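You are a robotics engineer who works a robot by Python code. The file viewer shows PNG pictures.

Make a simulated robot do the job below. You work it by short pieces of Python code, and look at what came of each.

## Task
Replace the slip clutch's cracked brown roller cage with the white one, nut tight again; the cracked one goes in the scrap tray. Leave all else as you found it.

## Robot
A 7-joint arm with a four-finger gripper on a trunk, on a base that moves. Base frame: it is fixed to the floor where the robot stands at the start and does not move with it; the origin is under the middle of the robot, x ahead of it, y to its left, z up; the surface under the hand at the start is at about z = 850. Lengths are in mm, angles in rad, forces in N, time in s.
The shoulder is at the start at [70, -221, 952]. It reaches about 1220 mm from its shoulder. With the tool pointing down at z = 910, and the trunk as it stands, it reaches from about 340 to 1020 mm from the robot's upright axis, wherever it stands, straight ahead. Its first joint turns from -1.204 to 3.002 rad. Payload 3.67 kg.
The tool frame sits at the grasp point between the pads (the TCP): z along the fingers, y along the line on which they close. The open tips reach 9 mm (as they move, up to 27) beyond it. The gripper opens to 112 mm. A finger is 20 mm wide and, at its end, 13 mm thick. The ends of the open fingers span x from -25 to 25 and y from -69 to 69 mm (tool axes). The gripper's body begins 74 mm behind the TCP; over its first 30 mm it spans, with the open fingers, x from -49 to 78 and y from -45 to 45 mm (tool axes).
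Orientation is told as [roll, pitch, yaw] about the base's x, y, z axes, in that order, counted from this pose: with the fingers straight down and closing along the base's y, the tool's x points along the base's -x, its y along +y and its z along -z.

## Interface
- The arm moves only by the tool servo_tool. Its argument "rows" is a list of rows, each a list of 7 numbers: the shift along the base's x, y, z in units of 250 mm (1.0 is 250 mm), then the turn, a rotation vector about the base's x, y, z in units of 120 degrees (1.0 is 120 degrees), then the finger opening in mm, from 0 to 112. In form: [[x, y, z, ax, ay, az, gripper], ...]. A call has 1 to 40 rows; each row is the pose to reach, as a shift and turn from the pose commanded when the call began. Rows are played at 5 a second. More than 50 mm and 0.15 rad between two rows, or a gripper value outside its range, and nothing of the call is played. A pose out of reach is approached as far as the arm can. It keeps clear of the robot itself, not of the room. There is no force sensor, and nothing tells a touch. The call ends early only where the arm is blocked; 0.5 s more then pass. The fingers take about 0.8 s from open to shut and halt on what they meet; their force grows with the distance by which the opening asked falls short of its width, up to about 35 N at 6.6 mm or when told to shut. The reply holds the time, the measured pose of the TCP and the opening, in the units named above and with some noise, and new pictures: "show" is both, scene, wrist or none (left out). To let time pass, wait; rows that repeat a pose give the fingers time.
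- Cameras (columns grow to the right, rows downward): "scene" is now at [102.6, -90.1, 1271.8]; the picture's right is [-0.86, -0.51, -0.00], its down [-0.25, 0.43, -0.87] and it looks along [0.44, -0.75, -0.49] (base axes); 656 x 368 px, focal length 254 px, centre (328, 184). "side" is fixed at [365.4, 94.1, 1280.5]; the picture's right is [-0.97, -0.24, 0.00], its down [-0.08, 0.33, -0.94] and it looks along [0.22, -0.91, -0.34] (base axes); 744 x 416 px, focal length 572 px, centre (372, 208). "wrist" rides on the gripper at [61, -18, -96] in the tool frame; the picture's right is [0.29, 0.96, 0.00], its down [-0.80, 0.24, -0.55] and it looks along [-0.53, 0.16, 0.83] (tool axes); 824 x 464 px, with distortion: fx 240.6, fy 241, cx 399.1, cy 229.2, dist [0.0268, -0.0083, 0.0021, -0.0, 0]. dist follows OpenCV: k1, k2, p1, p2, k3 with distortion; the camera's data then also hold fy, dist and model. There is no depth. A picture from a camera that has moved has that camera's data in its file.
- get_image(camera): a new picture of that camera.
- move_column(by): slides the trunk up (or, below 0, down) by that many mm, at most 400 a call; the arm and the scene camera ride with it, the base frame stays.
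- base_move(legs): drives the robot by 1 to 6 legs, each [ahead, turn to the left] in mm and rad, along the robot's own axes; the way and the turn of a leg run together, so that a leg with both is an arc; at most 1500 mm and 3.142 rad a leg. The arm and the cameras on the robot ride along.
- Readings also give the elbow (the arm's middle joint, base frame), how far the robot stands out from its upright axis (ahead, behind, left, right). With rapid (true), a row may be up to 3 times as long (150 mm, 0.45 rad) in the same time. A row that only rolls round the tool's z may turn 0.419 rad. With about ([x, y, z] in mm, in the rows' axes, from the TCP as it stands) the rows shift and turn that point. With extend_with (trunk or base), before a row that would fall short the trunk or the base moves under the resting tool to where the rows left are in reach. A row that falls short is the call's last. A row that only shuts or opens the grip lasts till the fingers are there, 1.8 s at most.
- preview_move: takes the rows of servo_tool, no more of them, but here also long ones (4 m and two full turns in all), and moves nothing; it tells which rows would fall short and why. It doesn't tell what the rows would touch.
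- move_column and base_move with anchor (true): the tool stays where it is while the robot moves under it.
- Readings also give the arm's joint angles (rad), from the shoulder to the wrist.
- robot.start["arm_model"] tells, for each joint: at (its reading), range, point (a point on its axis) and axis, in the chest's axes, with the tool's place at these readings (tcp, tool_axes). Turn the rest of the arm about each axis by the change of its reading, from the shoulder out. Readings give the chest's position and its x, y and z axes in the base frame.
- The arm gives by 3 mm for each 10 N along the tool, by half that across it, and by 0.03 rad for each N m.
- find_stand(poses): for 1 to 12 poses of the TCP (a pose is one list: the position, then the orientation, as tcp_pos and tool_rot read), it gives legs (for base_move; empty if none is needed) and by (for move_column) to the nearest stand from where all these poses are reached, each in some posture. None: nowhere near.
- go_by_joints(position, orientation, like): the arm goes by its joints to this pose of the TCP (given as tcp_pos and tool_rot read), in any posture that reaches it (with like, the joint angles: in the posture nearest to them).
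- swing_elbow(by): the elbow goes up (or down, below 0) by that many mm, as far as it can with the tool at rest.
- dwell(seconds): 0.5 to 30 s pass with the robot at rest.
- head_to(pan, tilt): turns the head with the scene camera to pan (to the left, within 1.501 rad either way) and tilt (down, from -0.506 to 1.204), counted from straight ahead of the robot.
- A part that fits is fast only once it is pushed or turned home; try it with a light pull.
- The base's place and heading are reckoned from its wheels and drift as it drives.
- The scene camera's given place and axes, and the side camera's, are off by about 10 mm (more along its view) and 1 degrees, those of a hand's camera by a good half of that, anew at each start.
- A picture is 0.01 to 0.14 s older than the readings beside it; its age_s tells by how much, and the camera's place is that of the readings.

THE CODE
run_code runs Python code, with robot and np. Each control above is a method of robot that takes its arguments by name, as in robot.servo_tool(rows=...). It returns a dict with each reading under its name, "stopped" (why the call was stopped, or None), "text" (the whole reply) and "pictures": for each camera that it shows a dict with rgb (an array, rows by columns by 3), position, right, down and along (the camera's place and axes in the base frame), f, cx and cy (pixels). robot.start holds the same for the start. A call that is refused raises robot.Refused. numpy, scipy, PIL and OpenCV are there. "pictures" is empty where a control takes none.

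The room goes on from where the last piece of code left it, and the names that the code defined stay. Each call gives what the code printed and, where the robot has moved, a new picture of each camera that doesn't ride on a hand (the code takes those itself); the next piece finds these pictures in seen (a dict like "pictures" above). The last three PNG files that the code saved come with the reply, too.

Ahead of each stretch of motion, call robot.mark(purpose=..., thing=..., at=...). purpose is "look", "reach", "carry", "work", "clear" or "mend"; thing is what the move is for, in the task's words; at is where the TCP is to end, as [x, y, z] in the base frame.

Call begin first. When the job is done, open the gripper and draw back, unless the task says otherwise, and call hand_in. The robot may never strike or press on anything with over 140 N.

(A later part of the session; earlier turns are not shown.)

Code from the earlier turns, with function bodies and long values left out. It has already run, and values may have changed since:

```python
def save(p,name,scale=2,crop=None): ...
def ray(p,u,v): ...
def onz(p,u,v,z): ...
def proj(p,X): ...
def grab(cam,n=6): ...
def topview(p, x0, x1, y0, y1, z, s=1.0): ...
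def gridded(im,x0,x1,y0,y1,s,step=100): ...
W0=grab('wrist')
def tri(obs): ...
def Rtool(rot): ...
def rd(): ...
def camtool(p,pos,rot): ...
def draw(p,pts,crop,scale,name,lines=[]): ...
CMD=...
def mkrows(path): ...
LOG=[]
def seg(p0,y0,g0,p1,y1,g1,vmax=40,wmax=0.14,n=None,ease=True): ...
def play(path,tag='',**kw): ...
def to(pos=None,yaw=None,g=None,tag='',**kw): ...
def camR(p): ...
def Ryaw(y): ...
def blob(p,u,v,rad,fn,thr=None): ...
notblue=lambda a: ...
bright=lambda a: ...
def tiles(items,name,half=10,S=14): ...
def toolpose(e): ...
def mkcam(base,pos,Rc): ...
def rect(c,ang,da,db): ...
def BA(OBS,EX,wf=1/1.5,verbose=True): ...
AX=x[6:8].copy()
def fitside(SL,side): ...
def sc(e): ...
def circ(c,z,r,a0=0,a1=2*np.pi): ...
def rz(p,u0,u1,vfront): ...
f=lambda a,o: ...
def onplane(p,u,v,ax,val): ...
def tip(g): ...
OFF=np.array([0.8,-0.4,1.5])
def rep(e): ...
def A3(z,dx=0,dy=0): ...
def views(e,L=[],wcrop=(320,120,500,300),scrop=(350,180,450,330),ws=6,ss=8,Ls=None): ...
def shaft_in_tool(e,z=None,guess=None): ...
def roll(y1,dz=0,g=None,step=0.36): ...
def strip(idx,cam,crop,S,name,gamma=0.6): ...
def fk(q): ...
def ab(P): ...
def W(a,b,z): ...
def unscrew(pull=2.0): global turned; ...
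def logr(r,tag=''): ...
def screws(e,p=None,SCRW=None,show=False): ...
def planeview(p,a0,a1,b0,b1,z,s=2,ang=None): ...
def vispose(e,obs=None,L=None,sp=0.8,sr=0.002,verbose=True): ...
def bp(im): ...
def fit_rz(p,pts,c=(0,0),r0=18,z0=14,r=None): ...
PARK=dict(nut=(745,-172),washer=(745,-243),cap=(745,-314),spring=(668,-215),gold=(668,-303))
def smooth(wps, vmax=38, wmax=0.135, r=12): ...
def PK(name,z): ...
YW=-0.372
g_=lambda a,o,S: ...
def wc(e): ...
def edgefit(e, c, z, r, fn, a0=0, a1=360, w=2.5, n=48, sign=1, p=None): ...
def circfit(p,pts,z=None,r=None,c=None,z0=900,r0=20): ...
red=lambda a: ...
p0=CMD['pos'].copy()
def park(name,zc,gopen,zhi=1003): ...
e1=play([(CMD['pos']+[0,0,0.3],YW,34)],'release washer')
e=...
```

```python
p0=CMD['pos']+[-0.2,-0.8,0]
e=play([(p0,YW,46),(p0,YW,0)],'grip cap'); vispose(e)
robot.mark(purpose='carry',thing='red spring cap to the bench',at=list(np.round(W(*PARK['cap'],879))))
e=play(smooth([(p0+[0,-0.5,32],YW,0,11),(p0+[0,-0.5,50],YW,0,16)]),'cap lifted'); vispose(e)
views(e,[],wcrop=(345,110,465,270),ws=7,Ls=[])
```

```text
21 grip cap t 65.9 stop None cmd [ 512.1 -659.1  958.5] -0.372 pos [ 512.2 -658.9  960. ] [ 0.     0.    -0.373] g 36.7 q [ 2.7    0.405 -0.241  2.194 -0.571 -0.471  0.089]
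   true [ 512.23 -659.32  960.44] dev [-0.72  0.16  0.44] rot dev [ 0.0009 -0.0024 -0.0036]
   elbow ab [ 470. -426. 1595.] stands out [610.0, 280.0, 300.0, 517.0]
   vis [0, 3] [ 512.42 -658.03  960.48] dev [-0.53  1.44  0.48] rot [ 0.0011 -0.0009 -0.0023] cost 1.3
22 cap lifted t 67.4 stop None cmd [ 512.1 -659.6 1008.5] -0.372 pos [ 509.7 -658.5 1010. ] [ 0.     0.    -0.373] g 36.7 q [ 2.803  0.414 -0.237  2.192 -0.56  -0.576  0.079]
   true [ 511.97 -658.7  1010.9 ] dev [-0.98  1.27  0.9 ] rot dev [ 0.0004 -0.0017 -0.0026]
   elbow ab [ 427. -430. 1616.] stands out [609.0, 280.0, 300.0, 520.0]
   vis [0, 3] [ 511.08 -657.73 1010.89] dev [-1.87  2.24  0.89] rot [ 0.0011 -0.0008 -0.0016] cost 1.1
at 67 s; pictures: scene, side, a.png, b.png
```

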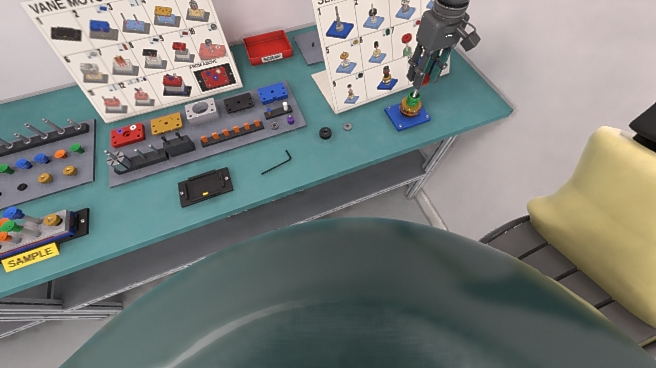

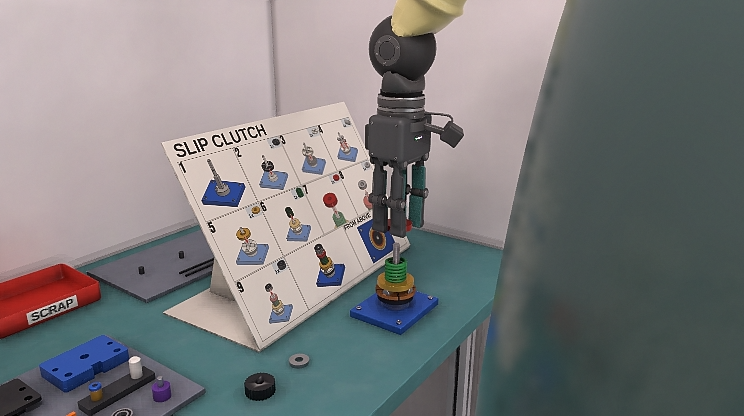

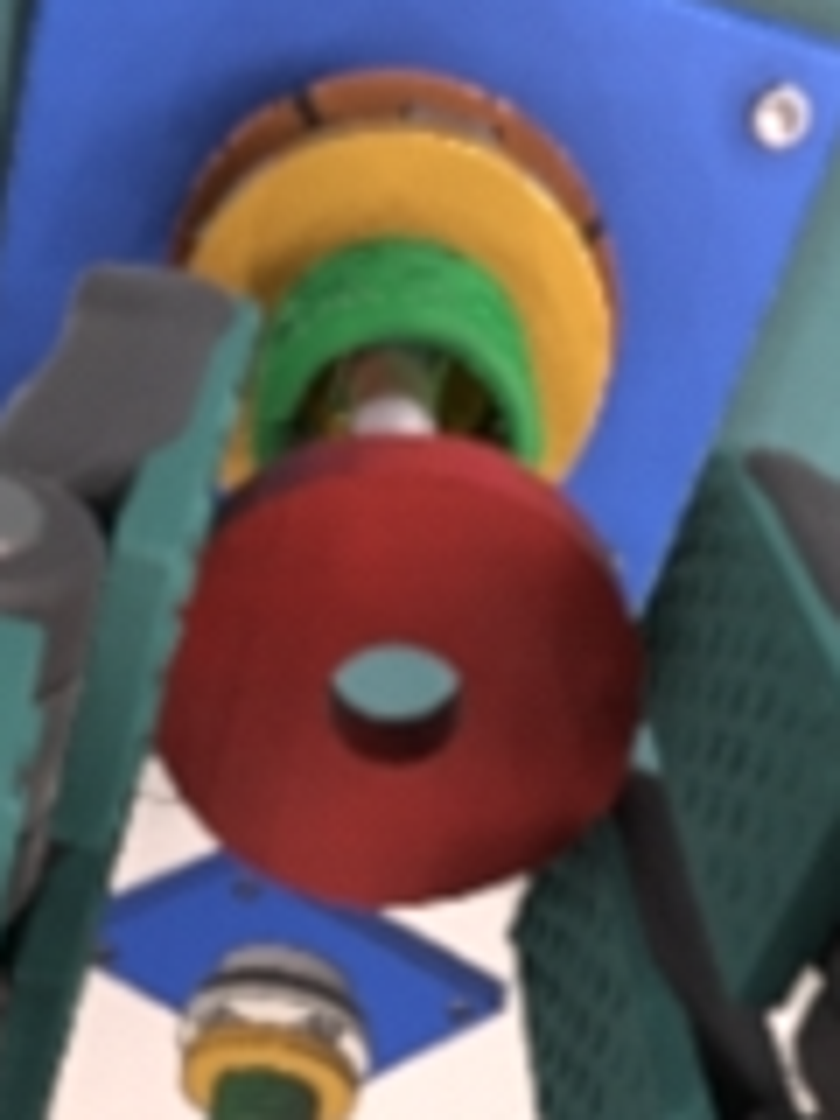

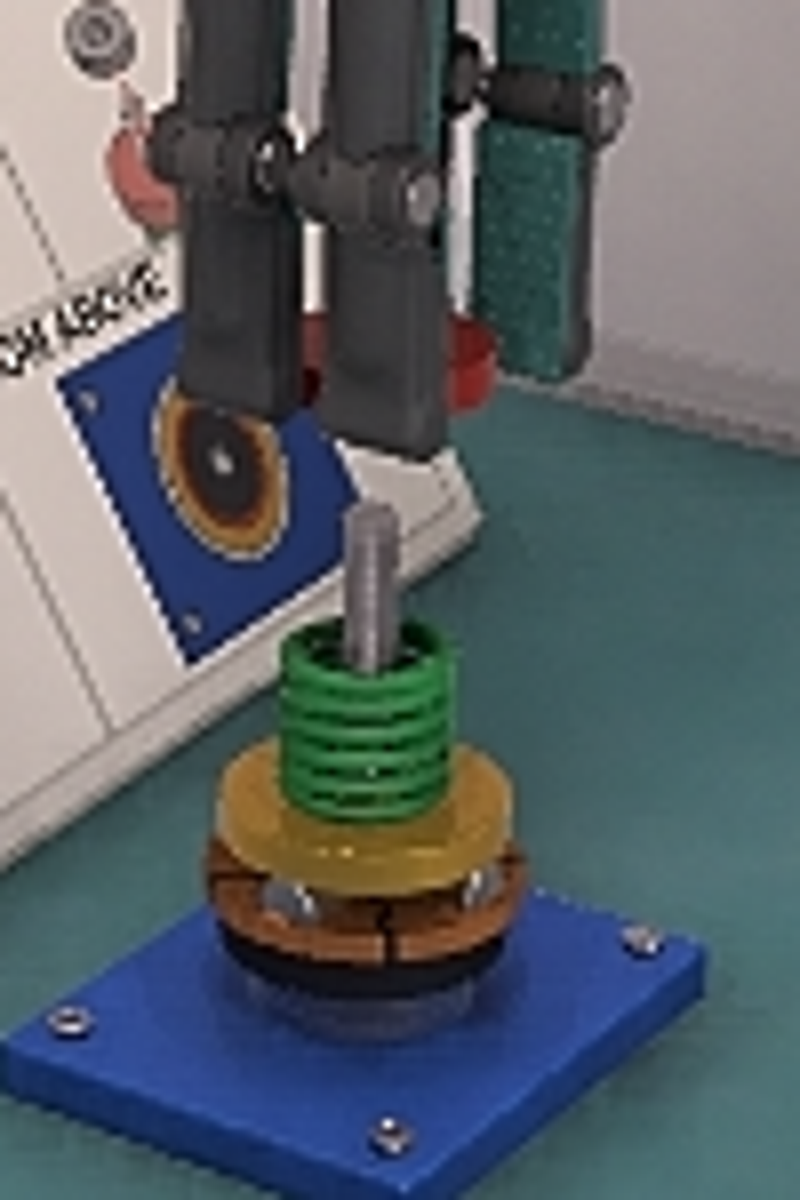

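```python
e=park('cap',878.6,48)
robot.mark(purpose='clear',thing='red spring cap',at=list(np.round(W(*PARK['cap'],920))))
e1=play([(CMD['pos']+[0,0,0.3],YW,48)],'release cap')
robot.mark(purpose='reach',thing='green spring',at=[513,-659,943])
e=play(smooth([(PK('cap',900),YW,48,20),(W(738,-335,985)-OFF,YW,46),(W(722,-390,1001)-OFF,YW,44),(A3(993,0,-0.6),YW,44,30),(A3(955,0,-0.6),YW,44,22),(A3(943,0,-0.6),YW,44,10)]),'at spring'); vispose(e)
draw(wc(e1),[],(345,130,465,270),6,'c.png')
views(e,[circ(AX,932.2,16)],wcrop=(335,120,485,280),ws=7,Ls=[],scrop=(200,200,450,416),ss=5)
```

```text
23 cap down t 69.4 stop None cmd [ 579.2 -562.8  877.1] -0.372 pos [ 579.  -563.3  878.3] [ 0.001 -0.001 -0.376] g 36.7 q [ 2.461  0.22  -0.075  2.203 -0.485 -0.265  0.244]
   true [ 580.1  -564.47  878.62] dev [ 0.13 -1.22  0.02] rot dev [ 0.0029 -0.0022 -0.0043]
   elbow ab [ 586. -332. 1553.] stands out [635.0, 280.0, 300.0, 409.0]
   fk [-0.9  0.2 -1.4]
24 release cap t 69.9 stop None cmd [ 579.2 -562.8  877.4] -0.372 pos [ 580.1 -561.9  878.6] [ 0.    -0.001 -0.368] g 47.4 q [ 2.461  0.222 -0.073  2.203 -0.487 -0.269  0.239]
   true [ 580.83 -563.67  878.52] dev [ 0.85 -0.42 -0.38] rot dev [ 0.002  -0.0021  0.0019]
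   elbow ab [ 584. -335. 1556.] stands out [636.0, 280.0, 300.0, 409.0]
25 at spring t 72.3 stop None cmd [ 512.3 -658.9  941.5] -0.372 pos [ 512.7 -658.2  941.8] [ 0.006  0.004 -0.369] g 44.6 q [ 2.662  0.41  -0.239  2.192 -0.579 -0.44   0.087]
   true [ 513.89 -658.68  943.01] dev [0.75 0.6  0.01] rot dev [ 0.006  -0.0007  0.0021]
   elbow ab [ 482. -431. 1590.] stands out [611.0, 280.0, 300.0, 519.0]
   vis [0, 3] [ 512.2  -657.83  942.46] dev [-0.95  1.44 -0.54] rot [0.0045 0.0009 0.0029] cost 1.8
at 72 s; pictures: scene, side, c.png, a.png, b.png
```

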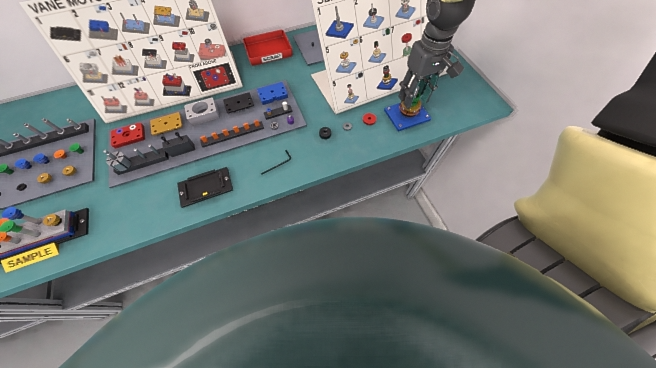

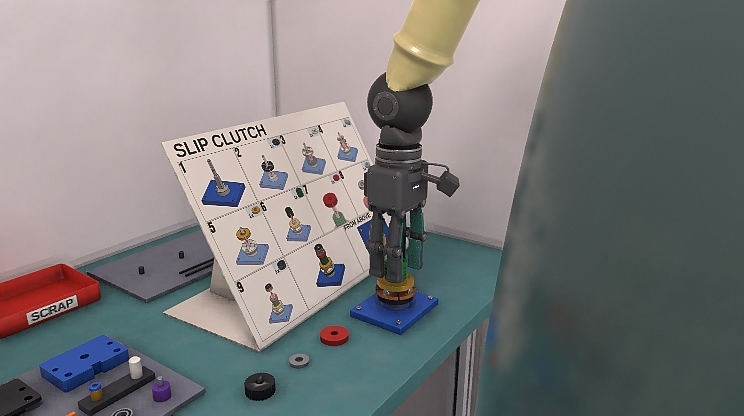

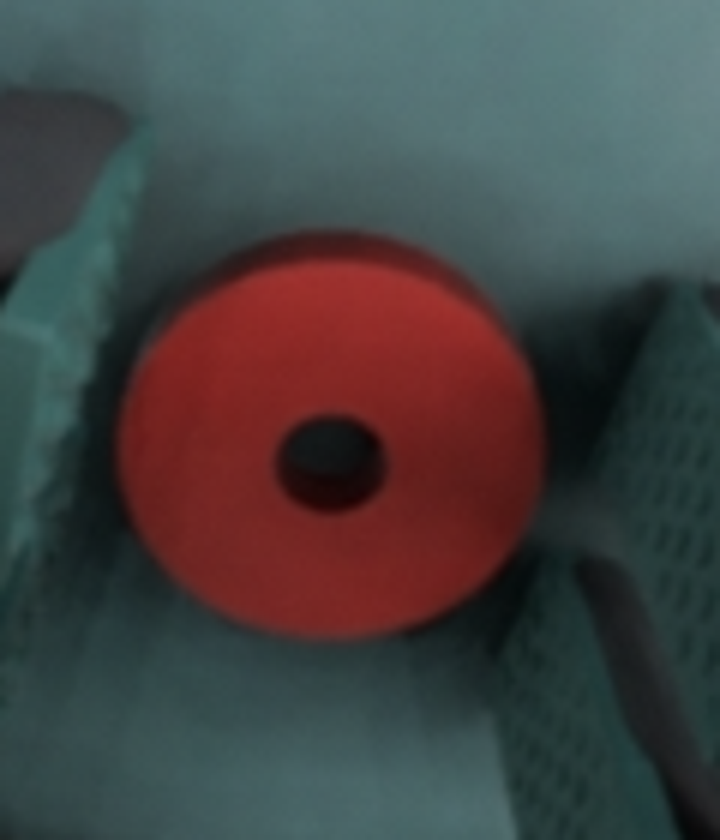

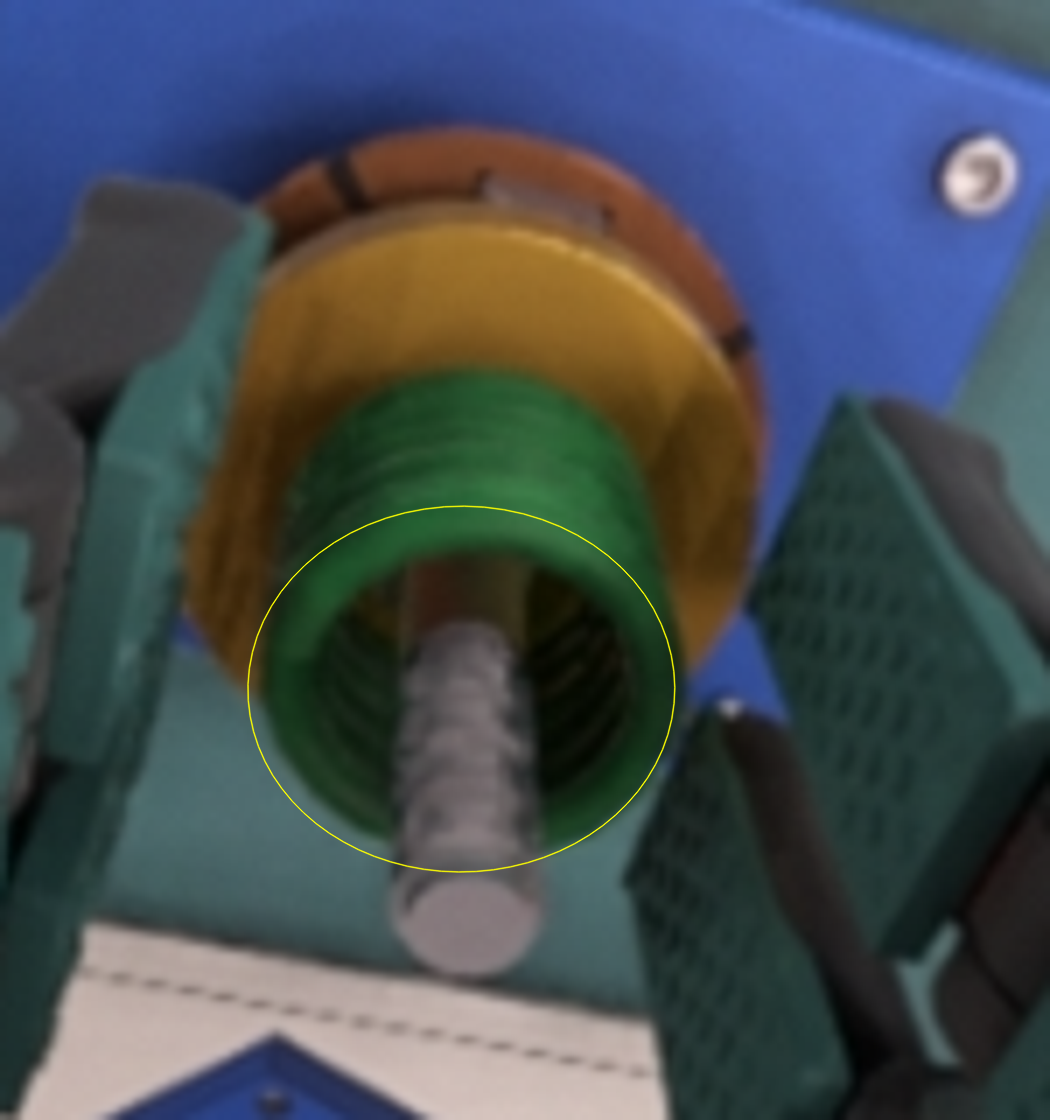

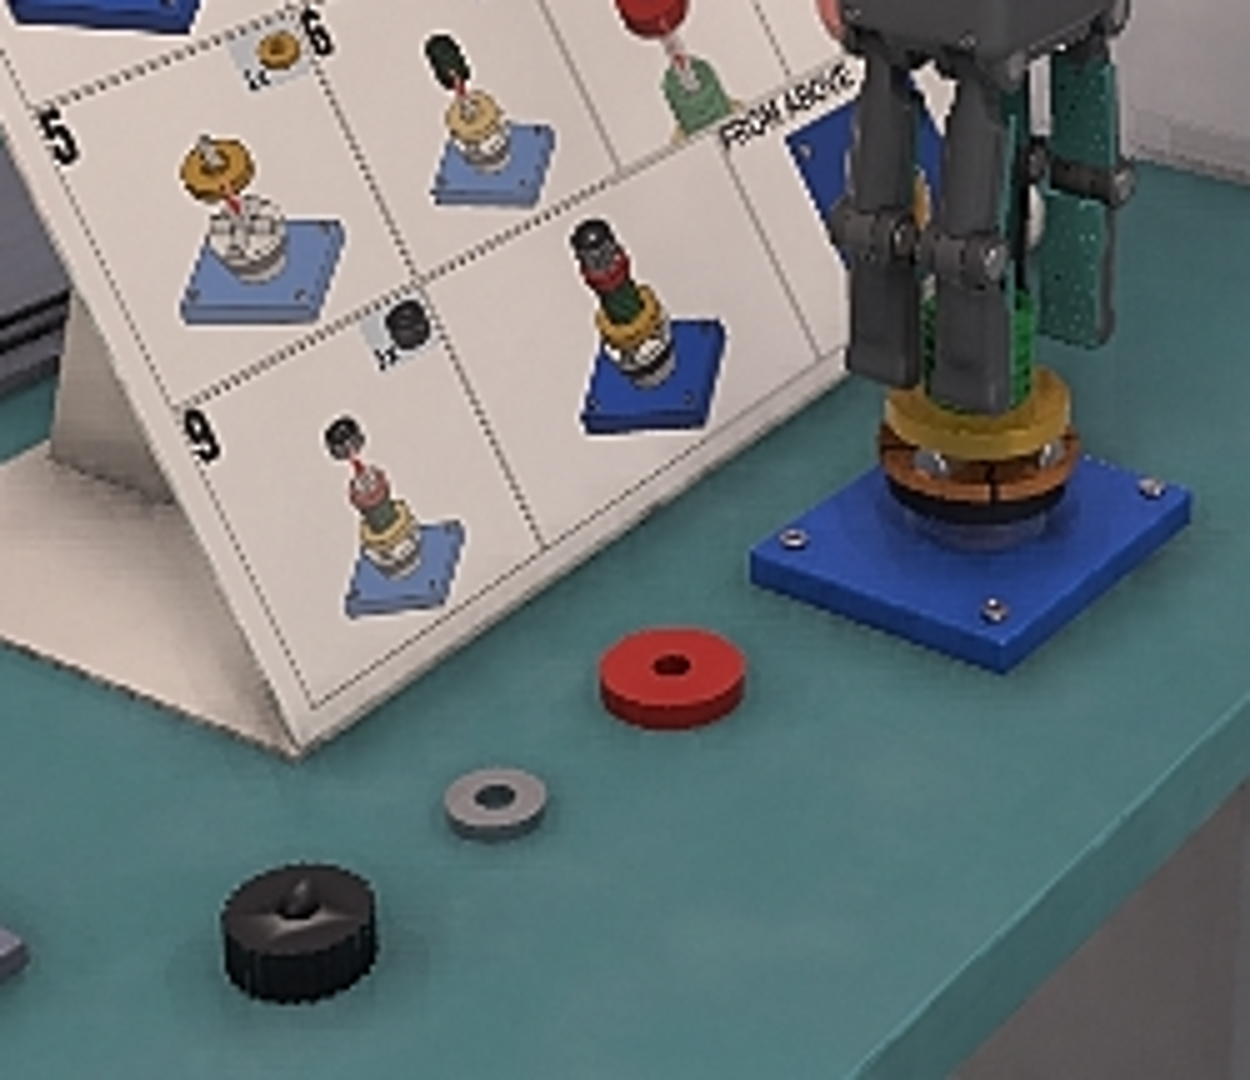

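```python
p0=CMD['pos']+[0.5,-0.9,0]
e=play([(p0,YW,37),(p0,YW,25)],'grip spring'); vispose(e)
robot.mark(purpose='carry',thing='green spring to the bench',at=list(np.round(W(*PARK['spring'],892))))
e=play(smooth([(p0+[0,-0.5,12],YW,25,10),(p0+[0,-0.5,76],YW,25,22)]),'spring lifted'); vispose(e)
views(e,[],wcrop=(345,110,465,270),ws=7,Ls=[])
```

```text
26 grip spring t 73.1 stop None cmd [ 512.8 -659.8  941.5] -0.372 pos [ 512.5 -659.4  943. ] [ 0.005  0.003 -0.368] g 29.9 q [ 2.663  0.414 -0.237  2.187 -0.578 -0.447  0.084]
   true [ 513.96 -660.64  944.22] dev [ 0.31 -0.47  1.22] rot dev [0.0058 0.0008 0.0028]
   elbow ab [ 486. -432. 1586.] stands out [612.0, 280.0, 300.0, 521.0]
   vis [0, 3] [ 513.09 -659.09  943.71] dev [-0.56  1.09  0.71] rot [0.0043 0.0007 0.0026] cost 0.8
27 spring lifted t 74.6 stop None cmd [ 512.8 -660.3 1017.5] -0.372 pos [ 512.7 -660.2 1020. ] [ 0.005  0.003 -0.368] g 29.9 q [ 2.817  0.414 -0.234  2.182 -0.541 -0.606  0.056]
   true [ 514.46 -659.38 1019.21] dev [0.81 1.29 0.21] rot dev [0.0059 0.0009 0.0052]
   elbow ab [ 421. -429. 1618.] stands out [612.0, 280.0, 300.0, 520.0]
   vis [0, 2, 3] [ 513.21 -658.48 1019.98] dev [-0.44  2.19  0.98] rot [0.0052 0.001  0.003 ] cost 2.2
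at 75 s; pictures: scene, side, a.png, b.png
```

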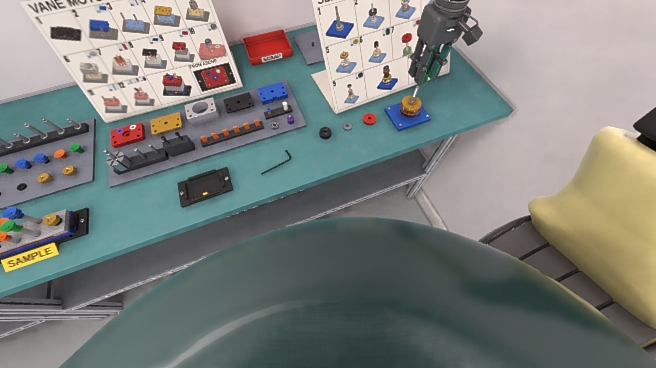

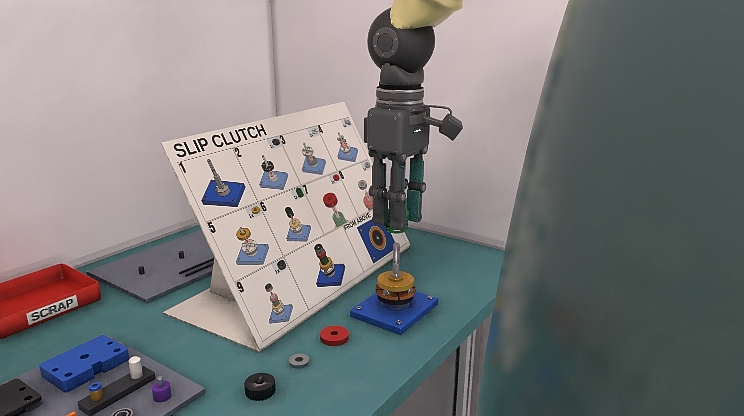

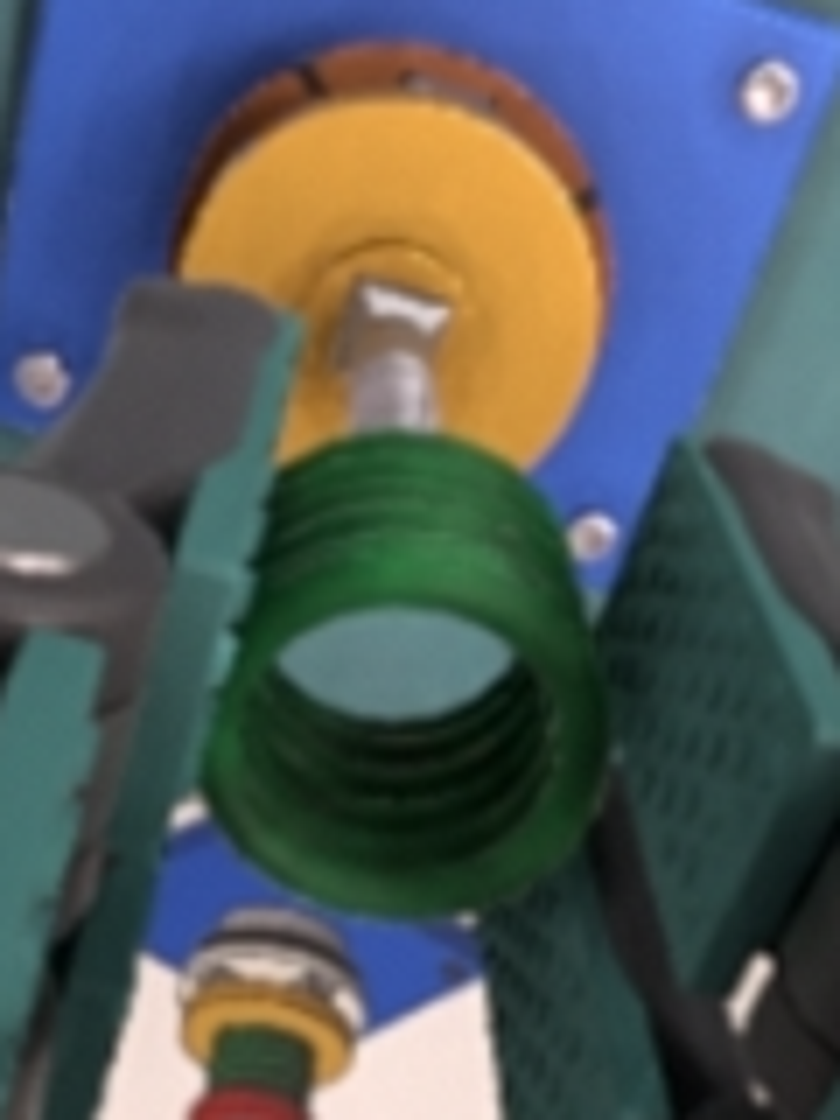

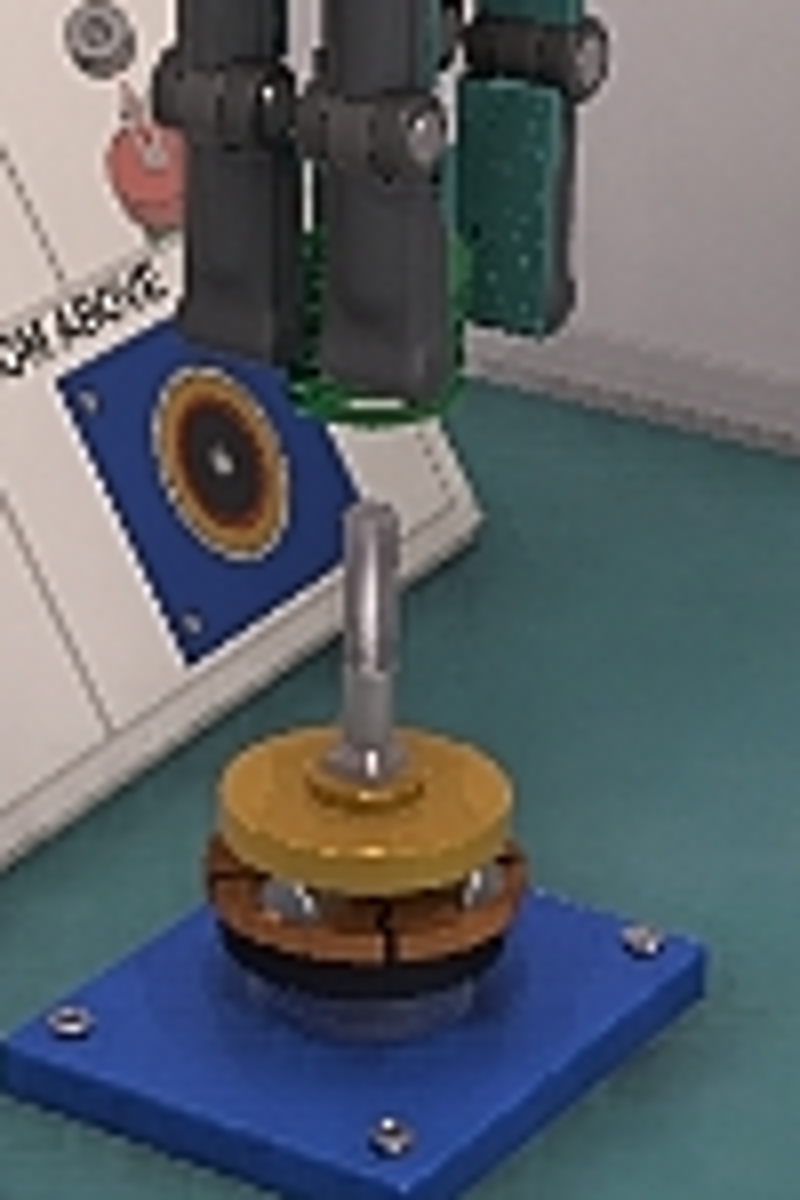

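```python
e=park('spring',892.0,42,zhi=1019)
robot.mark(purpose='clear',thing='green spring',at=list(np.round(W(*PARK['spring'],925))))
e1=play([(CMD['pos']+[0,0,0.3],YW,42)],'release spring')
robot.mark(purpose='reach',thing='gold pressure plate',at=[513,-659,920])
e=play(smooth([(PK('spring',922),YW,42,20),(W(690,-300,985)-OFF,YW,58),(W(710,-380,1000)-OFF,YW,66),(A3(992,0.3,-1.2),YW,68,30),(A3(935,0.3,-1.2),YW,68,25),(A3(920.5,0.3,-1.2),YW,68,10)]),'at gold'); vispose(e)
draw(wc(e1),[],(345,130,465,270),6,'c.png')
views(e,[circ(AX,901.7,27.5)],wcrop=(325,120,495,280),ws=7,Ls=[],scrop=(200,200,450,416),ss=5)
```

```text
28 spring down t 77.0 stop None cmd [ 543.4 -442.6  890.5] -0.372 pos [ 544.2 -442.4  894.2] [ 0.001  0.003 -0.368] g 29.9 q [ 2.524  0.04   0.037  2.403 -0.412 -0.134  0.379]
   true [ 545.58 -443.32  892.92] dev [ 1.37 -0.29  0.92] rot dev [ 0.0016 -0.0005  0.0032]
   elbow ab [ 573. -238. 1586.] stands out [557.0, 280.0, 300.0, 301.0]
   fk [ 0.3  0.9 -0.2]
29 release spring t 77.5 stop None cmd [ 543.4 -442.6  890.8] -0.372 pos [ 544.9 -441.1  893. ] [ 0.     0.003 -0.368] g 42.0 q [ 2.525  0.04   0.037  2.402 -0.412 -0.136  0.379]
   true [ 544.78 -443.39  894.05] dev [ 0.57 -0.36  1.75] rot dev [0.0028 0.0006 0.0034]
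   elbow ab [ 572. -240. 1585.] stands out [557.0, 280.0, 300.0, 301.0]
30 at gold t 80.4 stop None cmd [ 512.6 -659.5  919. ] -0.372 pos [ 513.6 -659.8  920. ] [ 0.001  0.    -0.366] g 66.8 q [ 2.615  0.408 -0.237  2.189 -0.597 -0.393  0.103]
   true [ 512.45 -660.52  919.1 ] dev [-0.99 -0.65 -1.4 ] rot dev [ 0.002  -0.0001  0.0042]
   elbow ab [ 503. -429. 1574.] stands out [611.0, 280.0, 300.0, 518.0]
   vis [0, 3] [ 512.59 -659.35  919.89] dev [-0.86  0.52 -0.61] rot [0.0014 0.     0.0035] cost 0.8
at 80 s; pictures: scene, side, c.png, a.png, b.png
```

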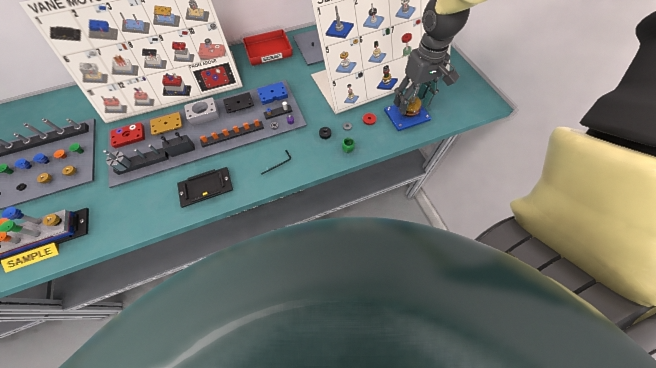

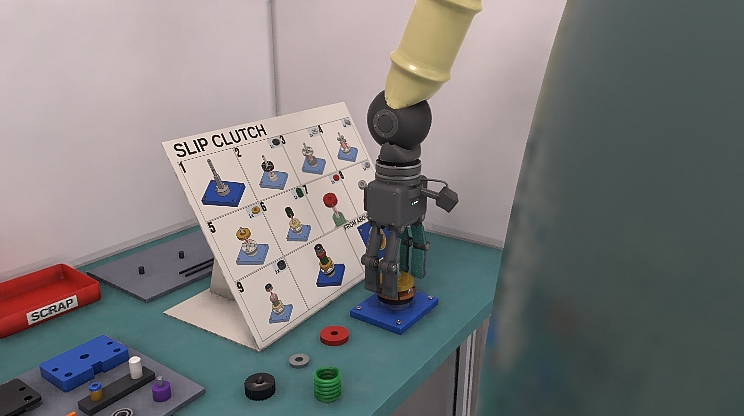

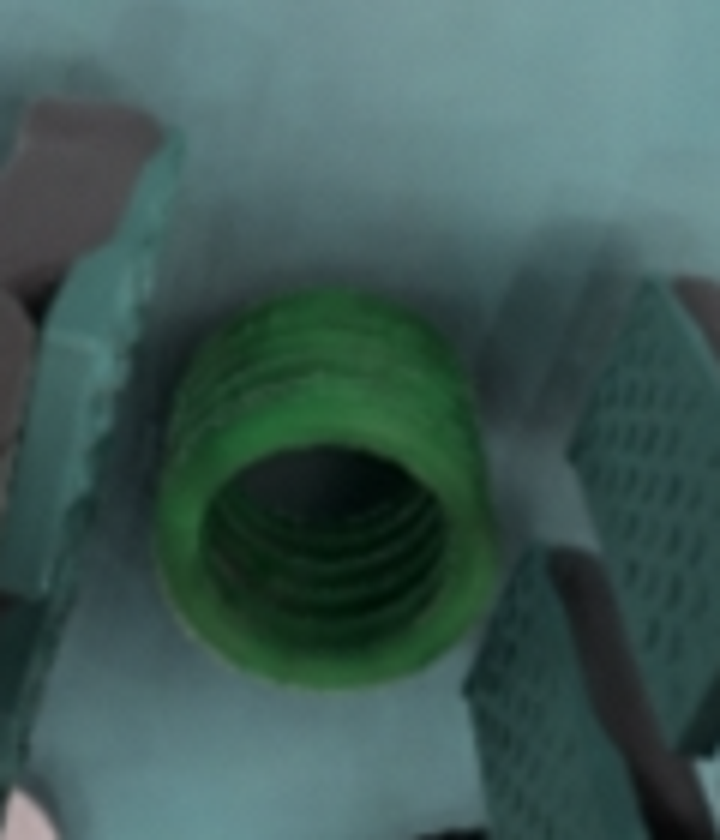

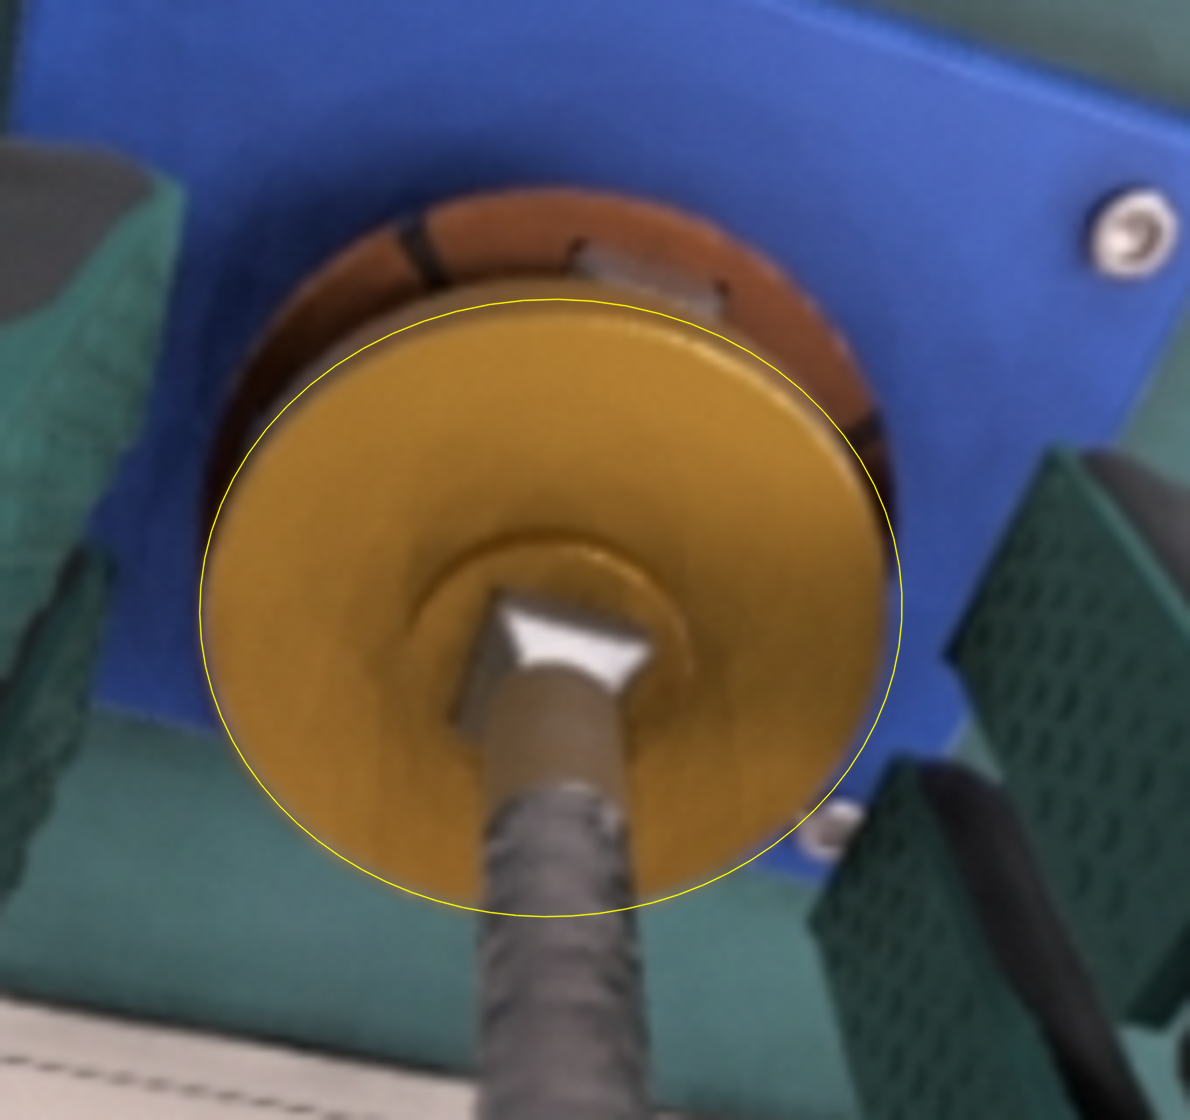

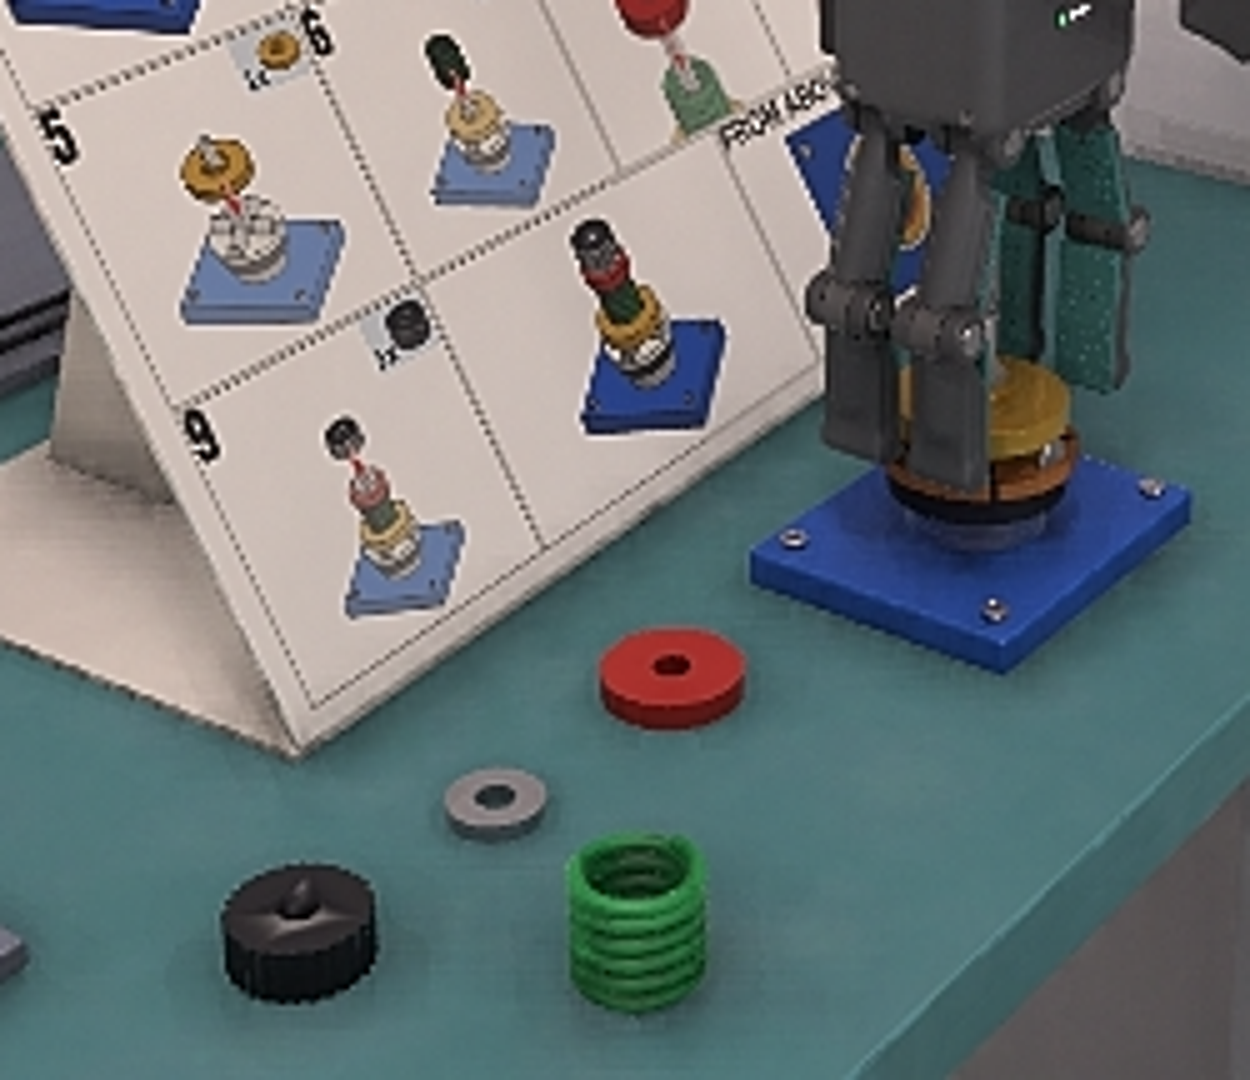

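```python
p0=CMD['pos']+[0.4,0.4,0]
e=play([(p0,YW,60),(p0,YW,0)],'grip gold'); vispose(e); eG=e
robot.mark(purpose='carry',thing='gold pressure plate to the bench',at=list(np.round(W(*PARK['gold'],878))))
e=play(smooth([(p0+[0,-0.7,18],YW,0,6),(p0+[0,-0.9,84],YW,0,17)]),'gold lifted'); vispose(e)
views(e,[],wcrop=(335,90,475,270),ws=7,Ls=[],scrop=(360,200,440,325),ss=10)
```

```text
31 grip gold t 82.2 stop None cmd [ 513.  -659.1  919. ] -0.372 pos [ 514.5 -658.5  920.2] [ 0.     0.002 -0.368] g 51.9 q [ 2.615  0.407 -0.237  2.187 -0.595 -0.394  0.105]
   true [ 514.92 -658.77  920.54] dev [1.07 0.71 0.04] rot dev [ 0.0016 -0.0008  0.0041]
   elbow ab [ 504. -429. 1574.] stands out [611.0, 280.0, 300.0, 517.0]
   vis [0, 3] [ 513.32 -658.35  920.7 ] dev [-0.53  1.12  0.2 ] rot [0.001  0.0009 0.0024] cost 1.8
32 gold lifted t 84.0 stop None cmd [ 513. -660. 1003.] -0.372 pos [ 512.8 -657.9 1004. ] [ 0.     0.001 -0.368] g 51.9 q [ 2.786  0.414 -0.234  2.187 -0.56  -0.567  0.073]
   true [ 514.14 -660.05 1005.36] dev [0.29 0.32 0.86] rot dev [ 0.0027 -0.0011  0.0027]
   elbow ab [ 433. -431. 1614.] stands out [611.0, 280.0, 300.0, 520.0]
   vis [0, 3] [ 513.16 -658.35 1004.84] dev [-0.69  2.02  0.34] rot [0.0016 0.0002 0.002 ] cost 0.5
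at 84 s; pictures: scene, side, a.png, b.png
```

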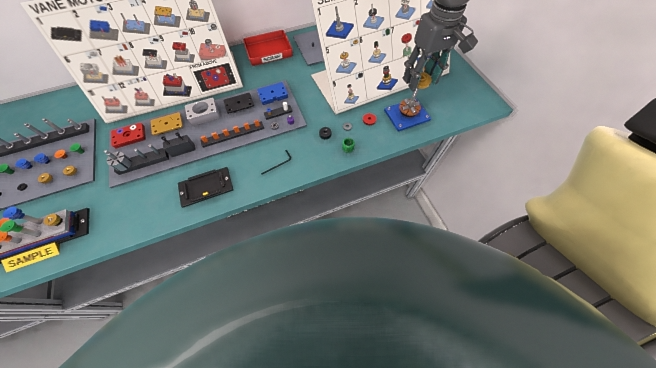

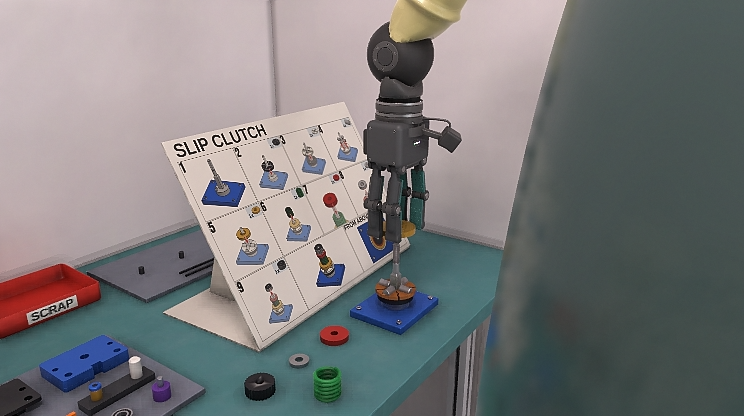

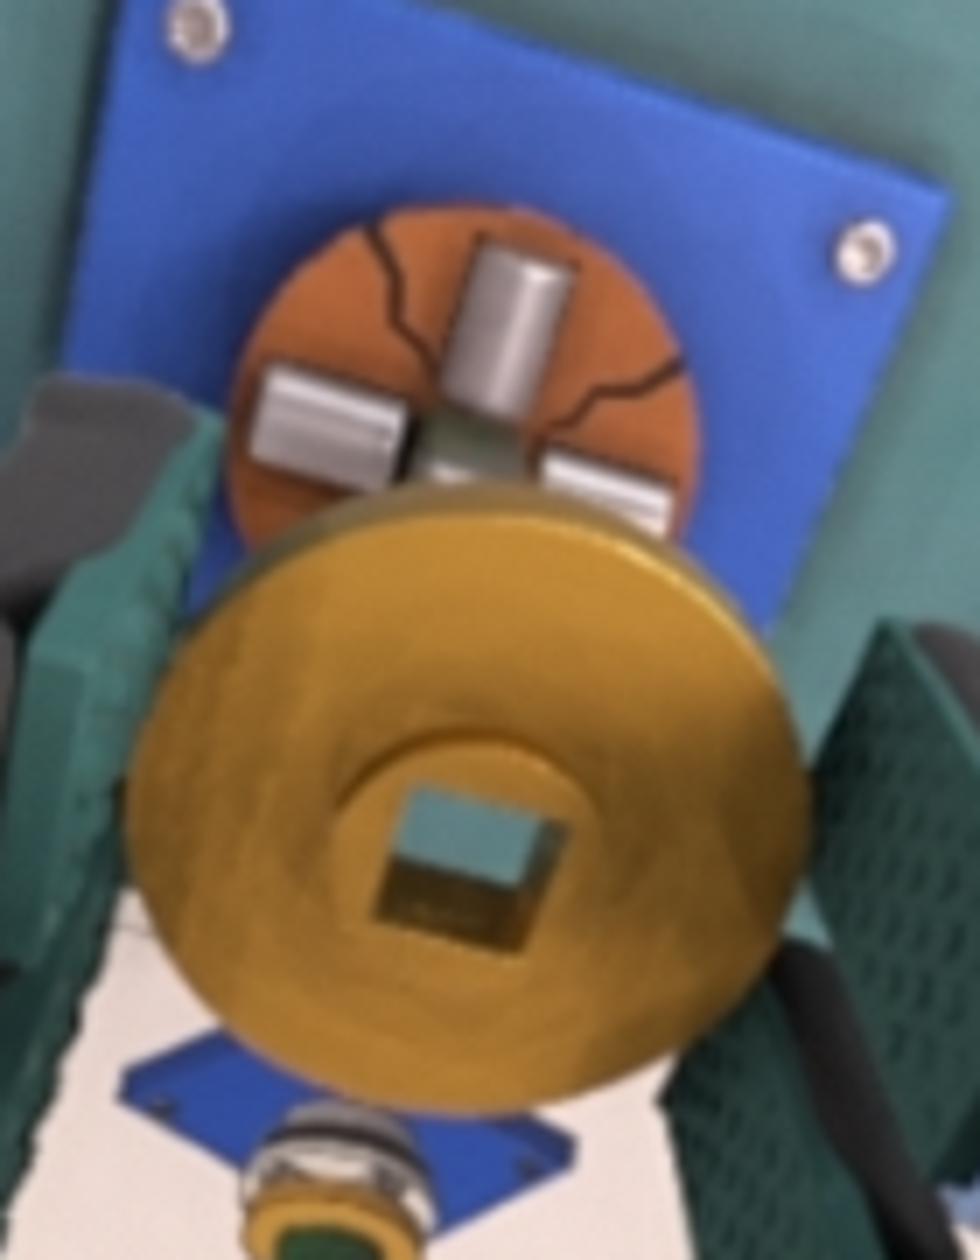

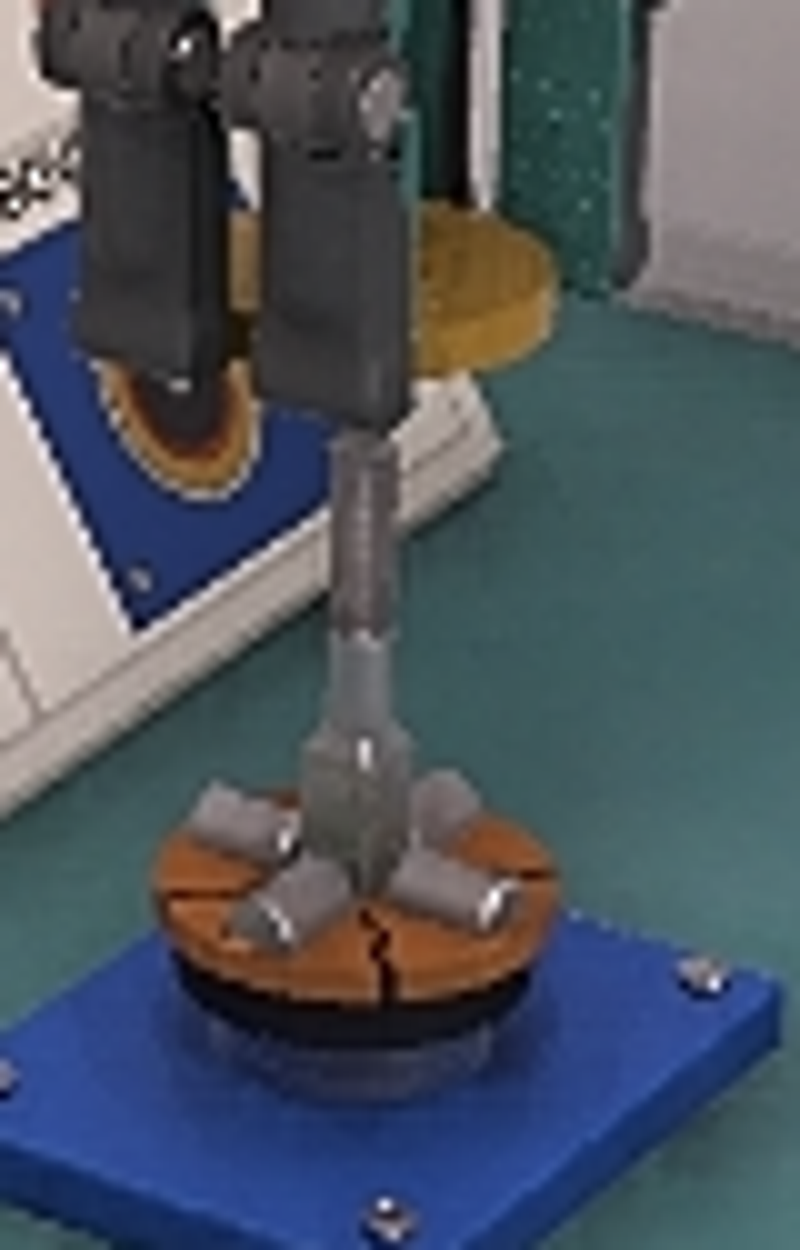

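```python
# board plane from landmarks
P_bl=np.array([663.7,-514.3,860.8]); P_g2=np.array([585.5,-753.5,859.0]); P_tl=np.array([818.0,-575,1103.])
print(tri([(wc(LOG[1]),*(529,144)),(LOG[2]['vp'],565,101)]))
save(LOG[2]['w'],'a.png',10,(715,105,824,230))
save(LOG[2]['w'],'b.png',10,(685,250,824,345))
save(W0,'c.png',10,(0,0,120,60))
```

```text
(array([ 557.63463138, -612.62084594, 1151.33931517]), [array([13., 16.]), array([-234.9,   44. ])])
at 84 s; pictures: a.png, b.png, c.png
```

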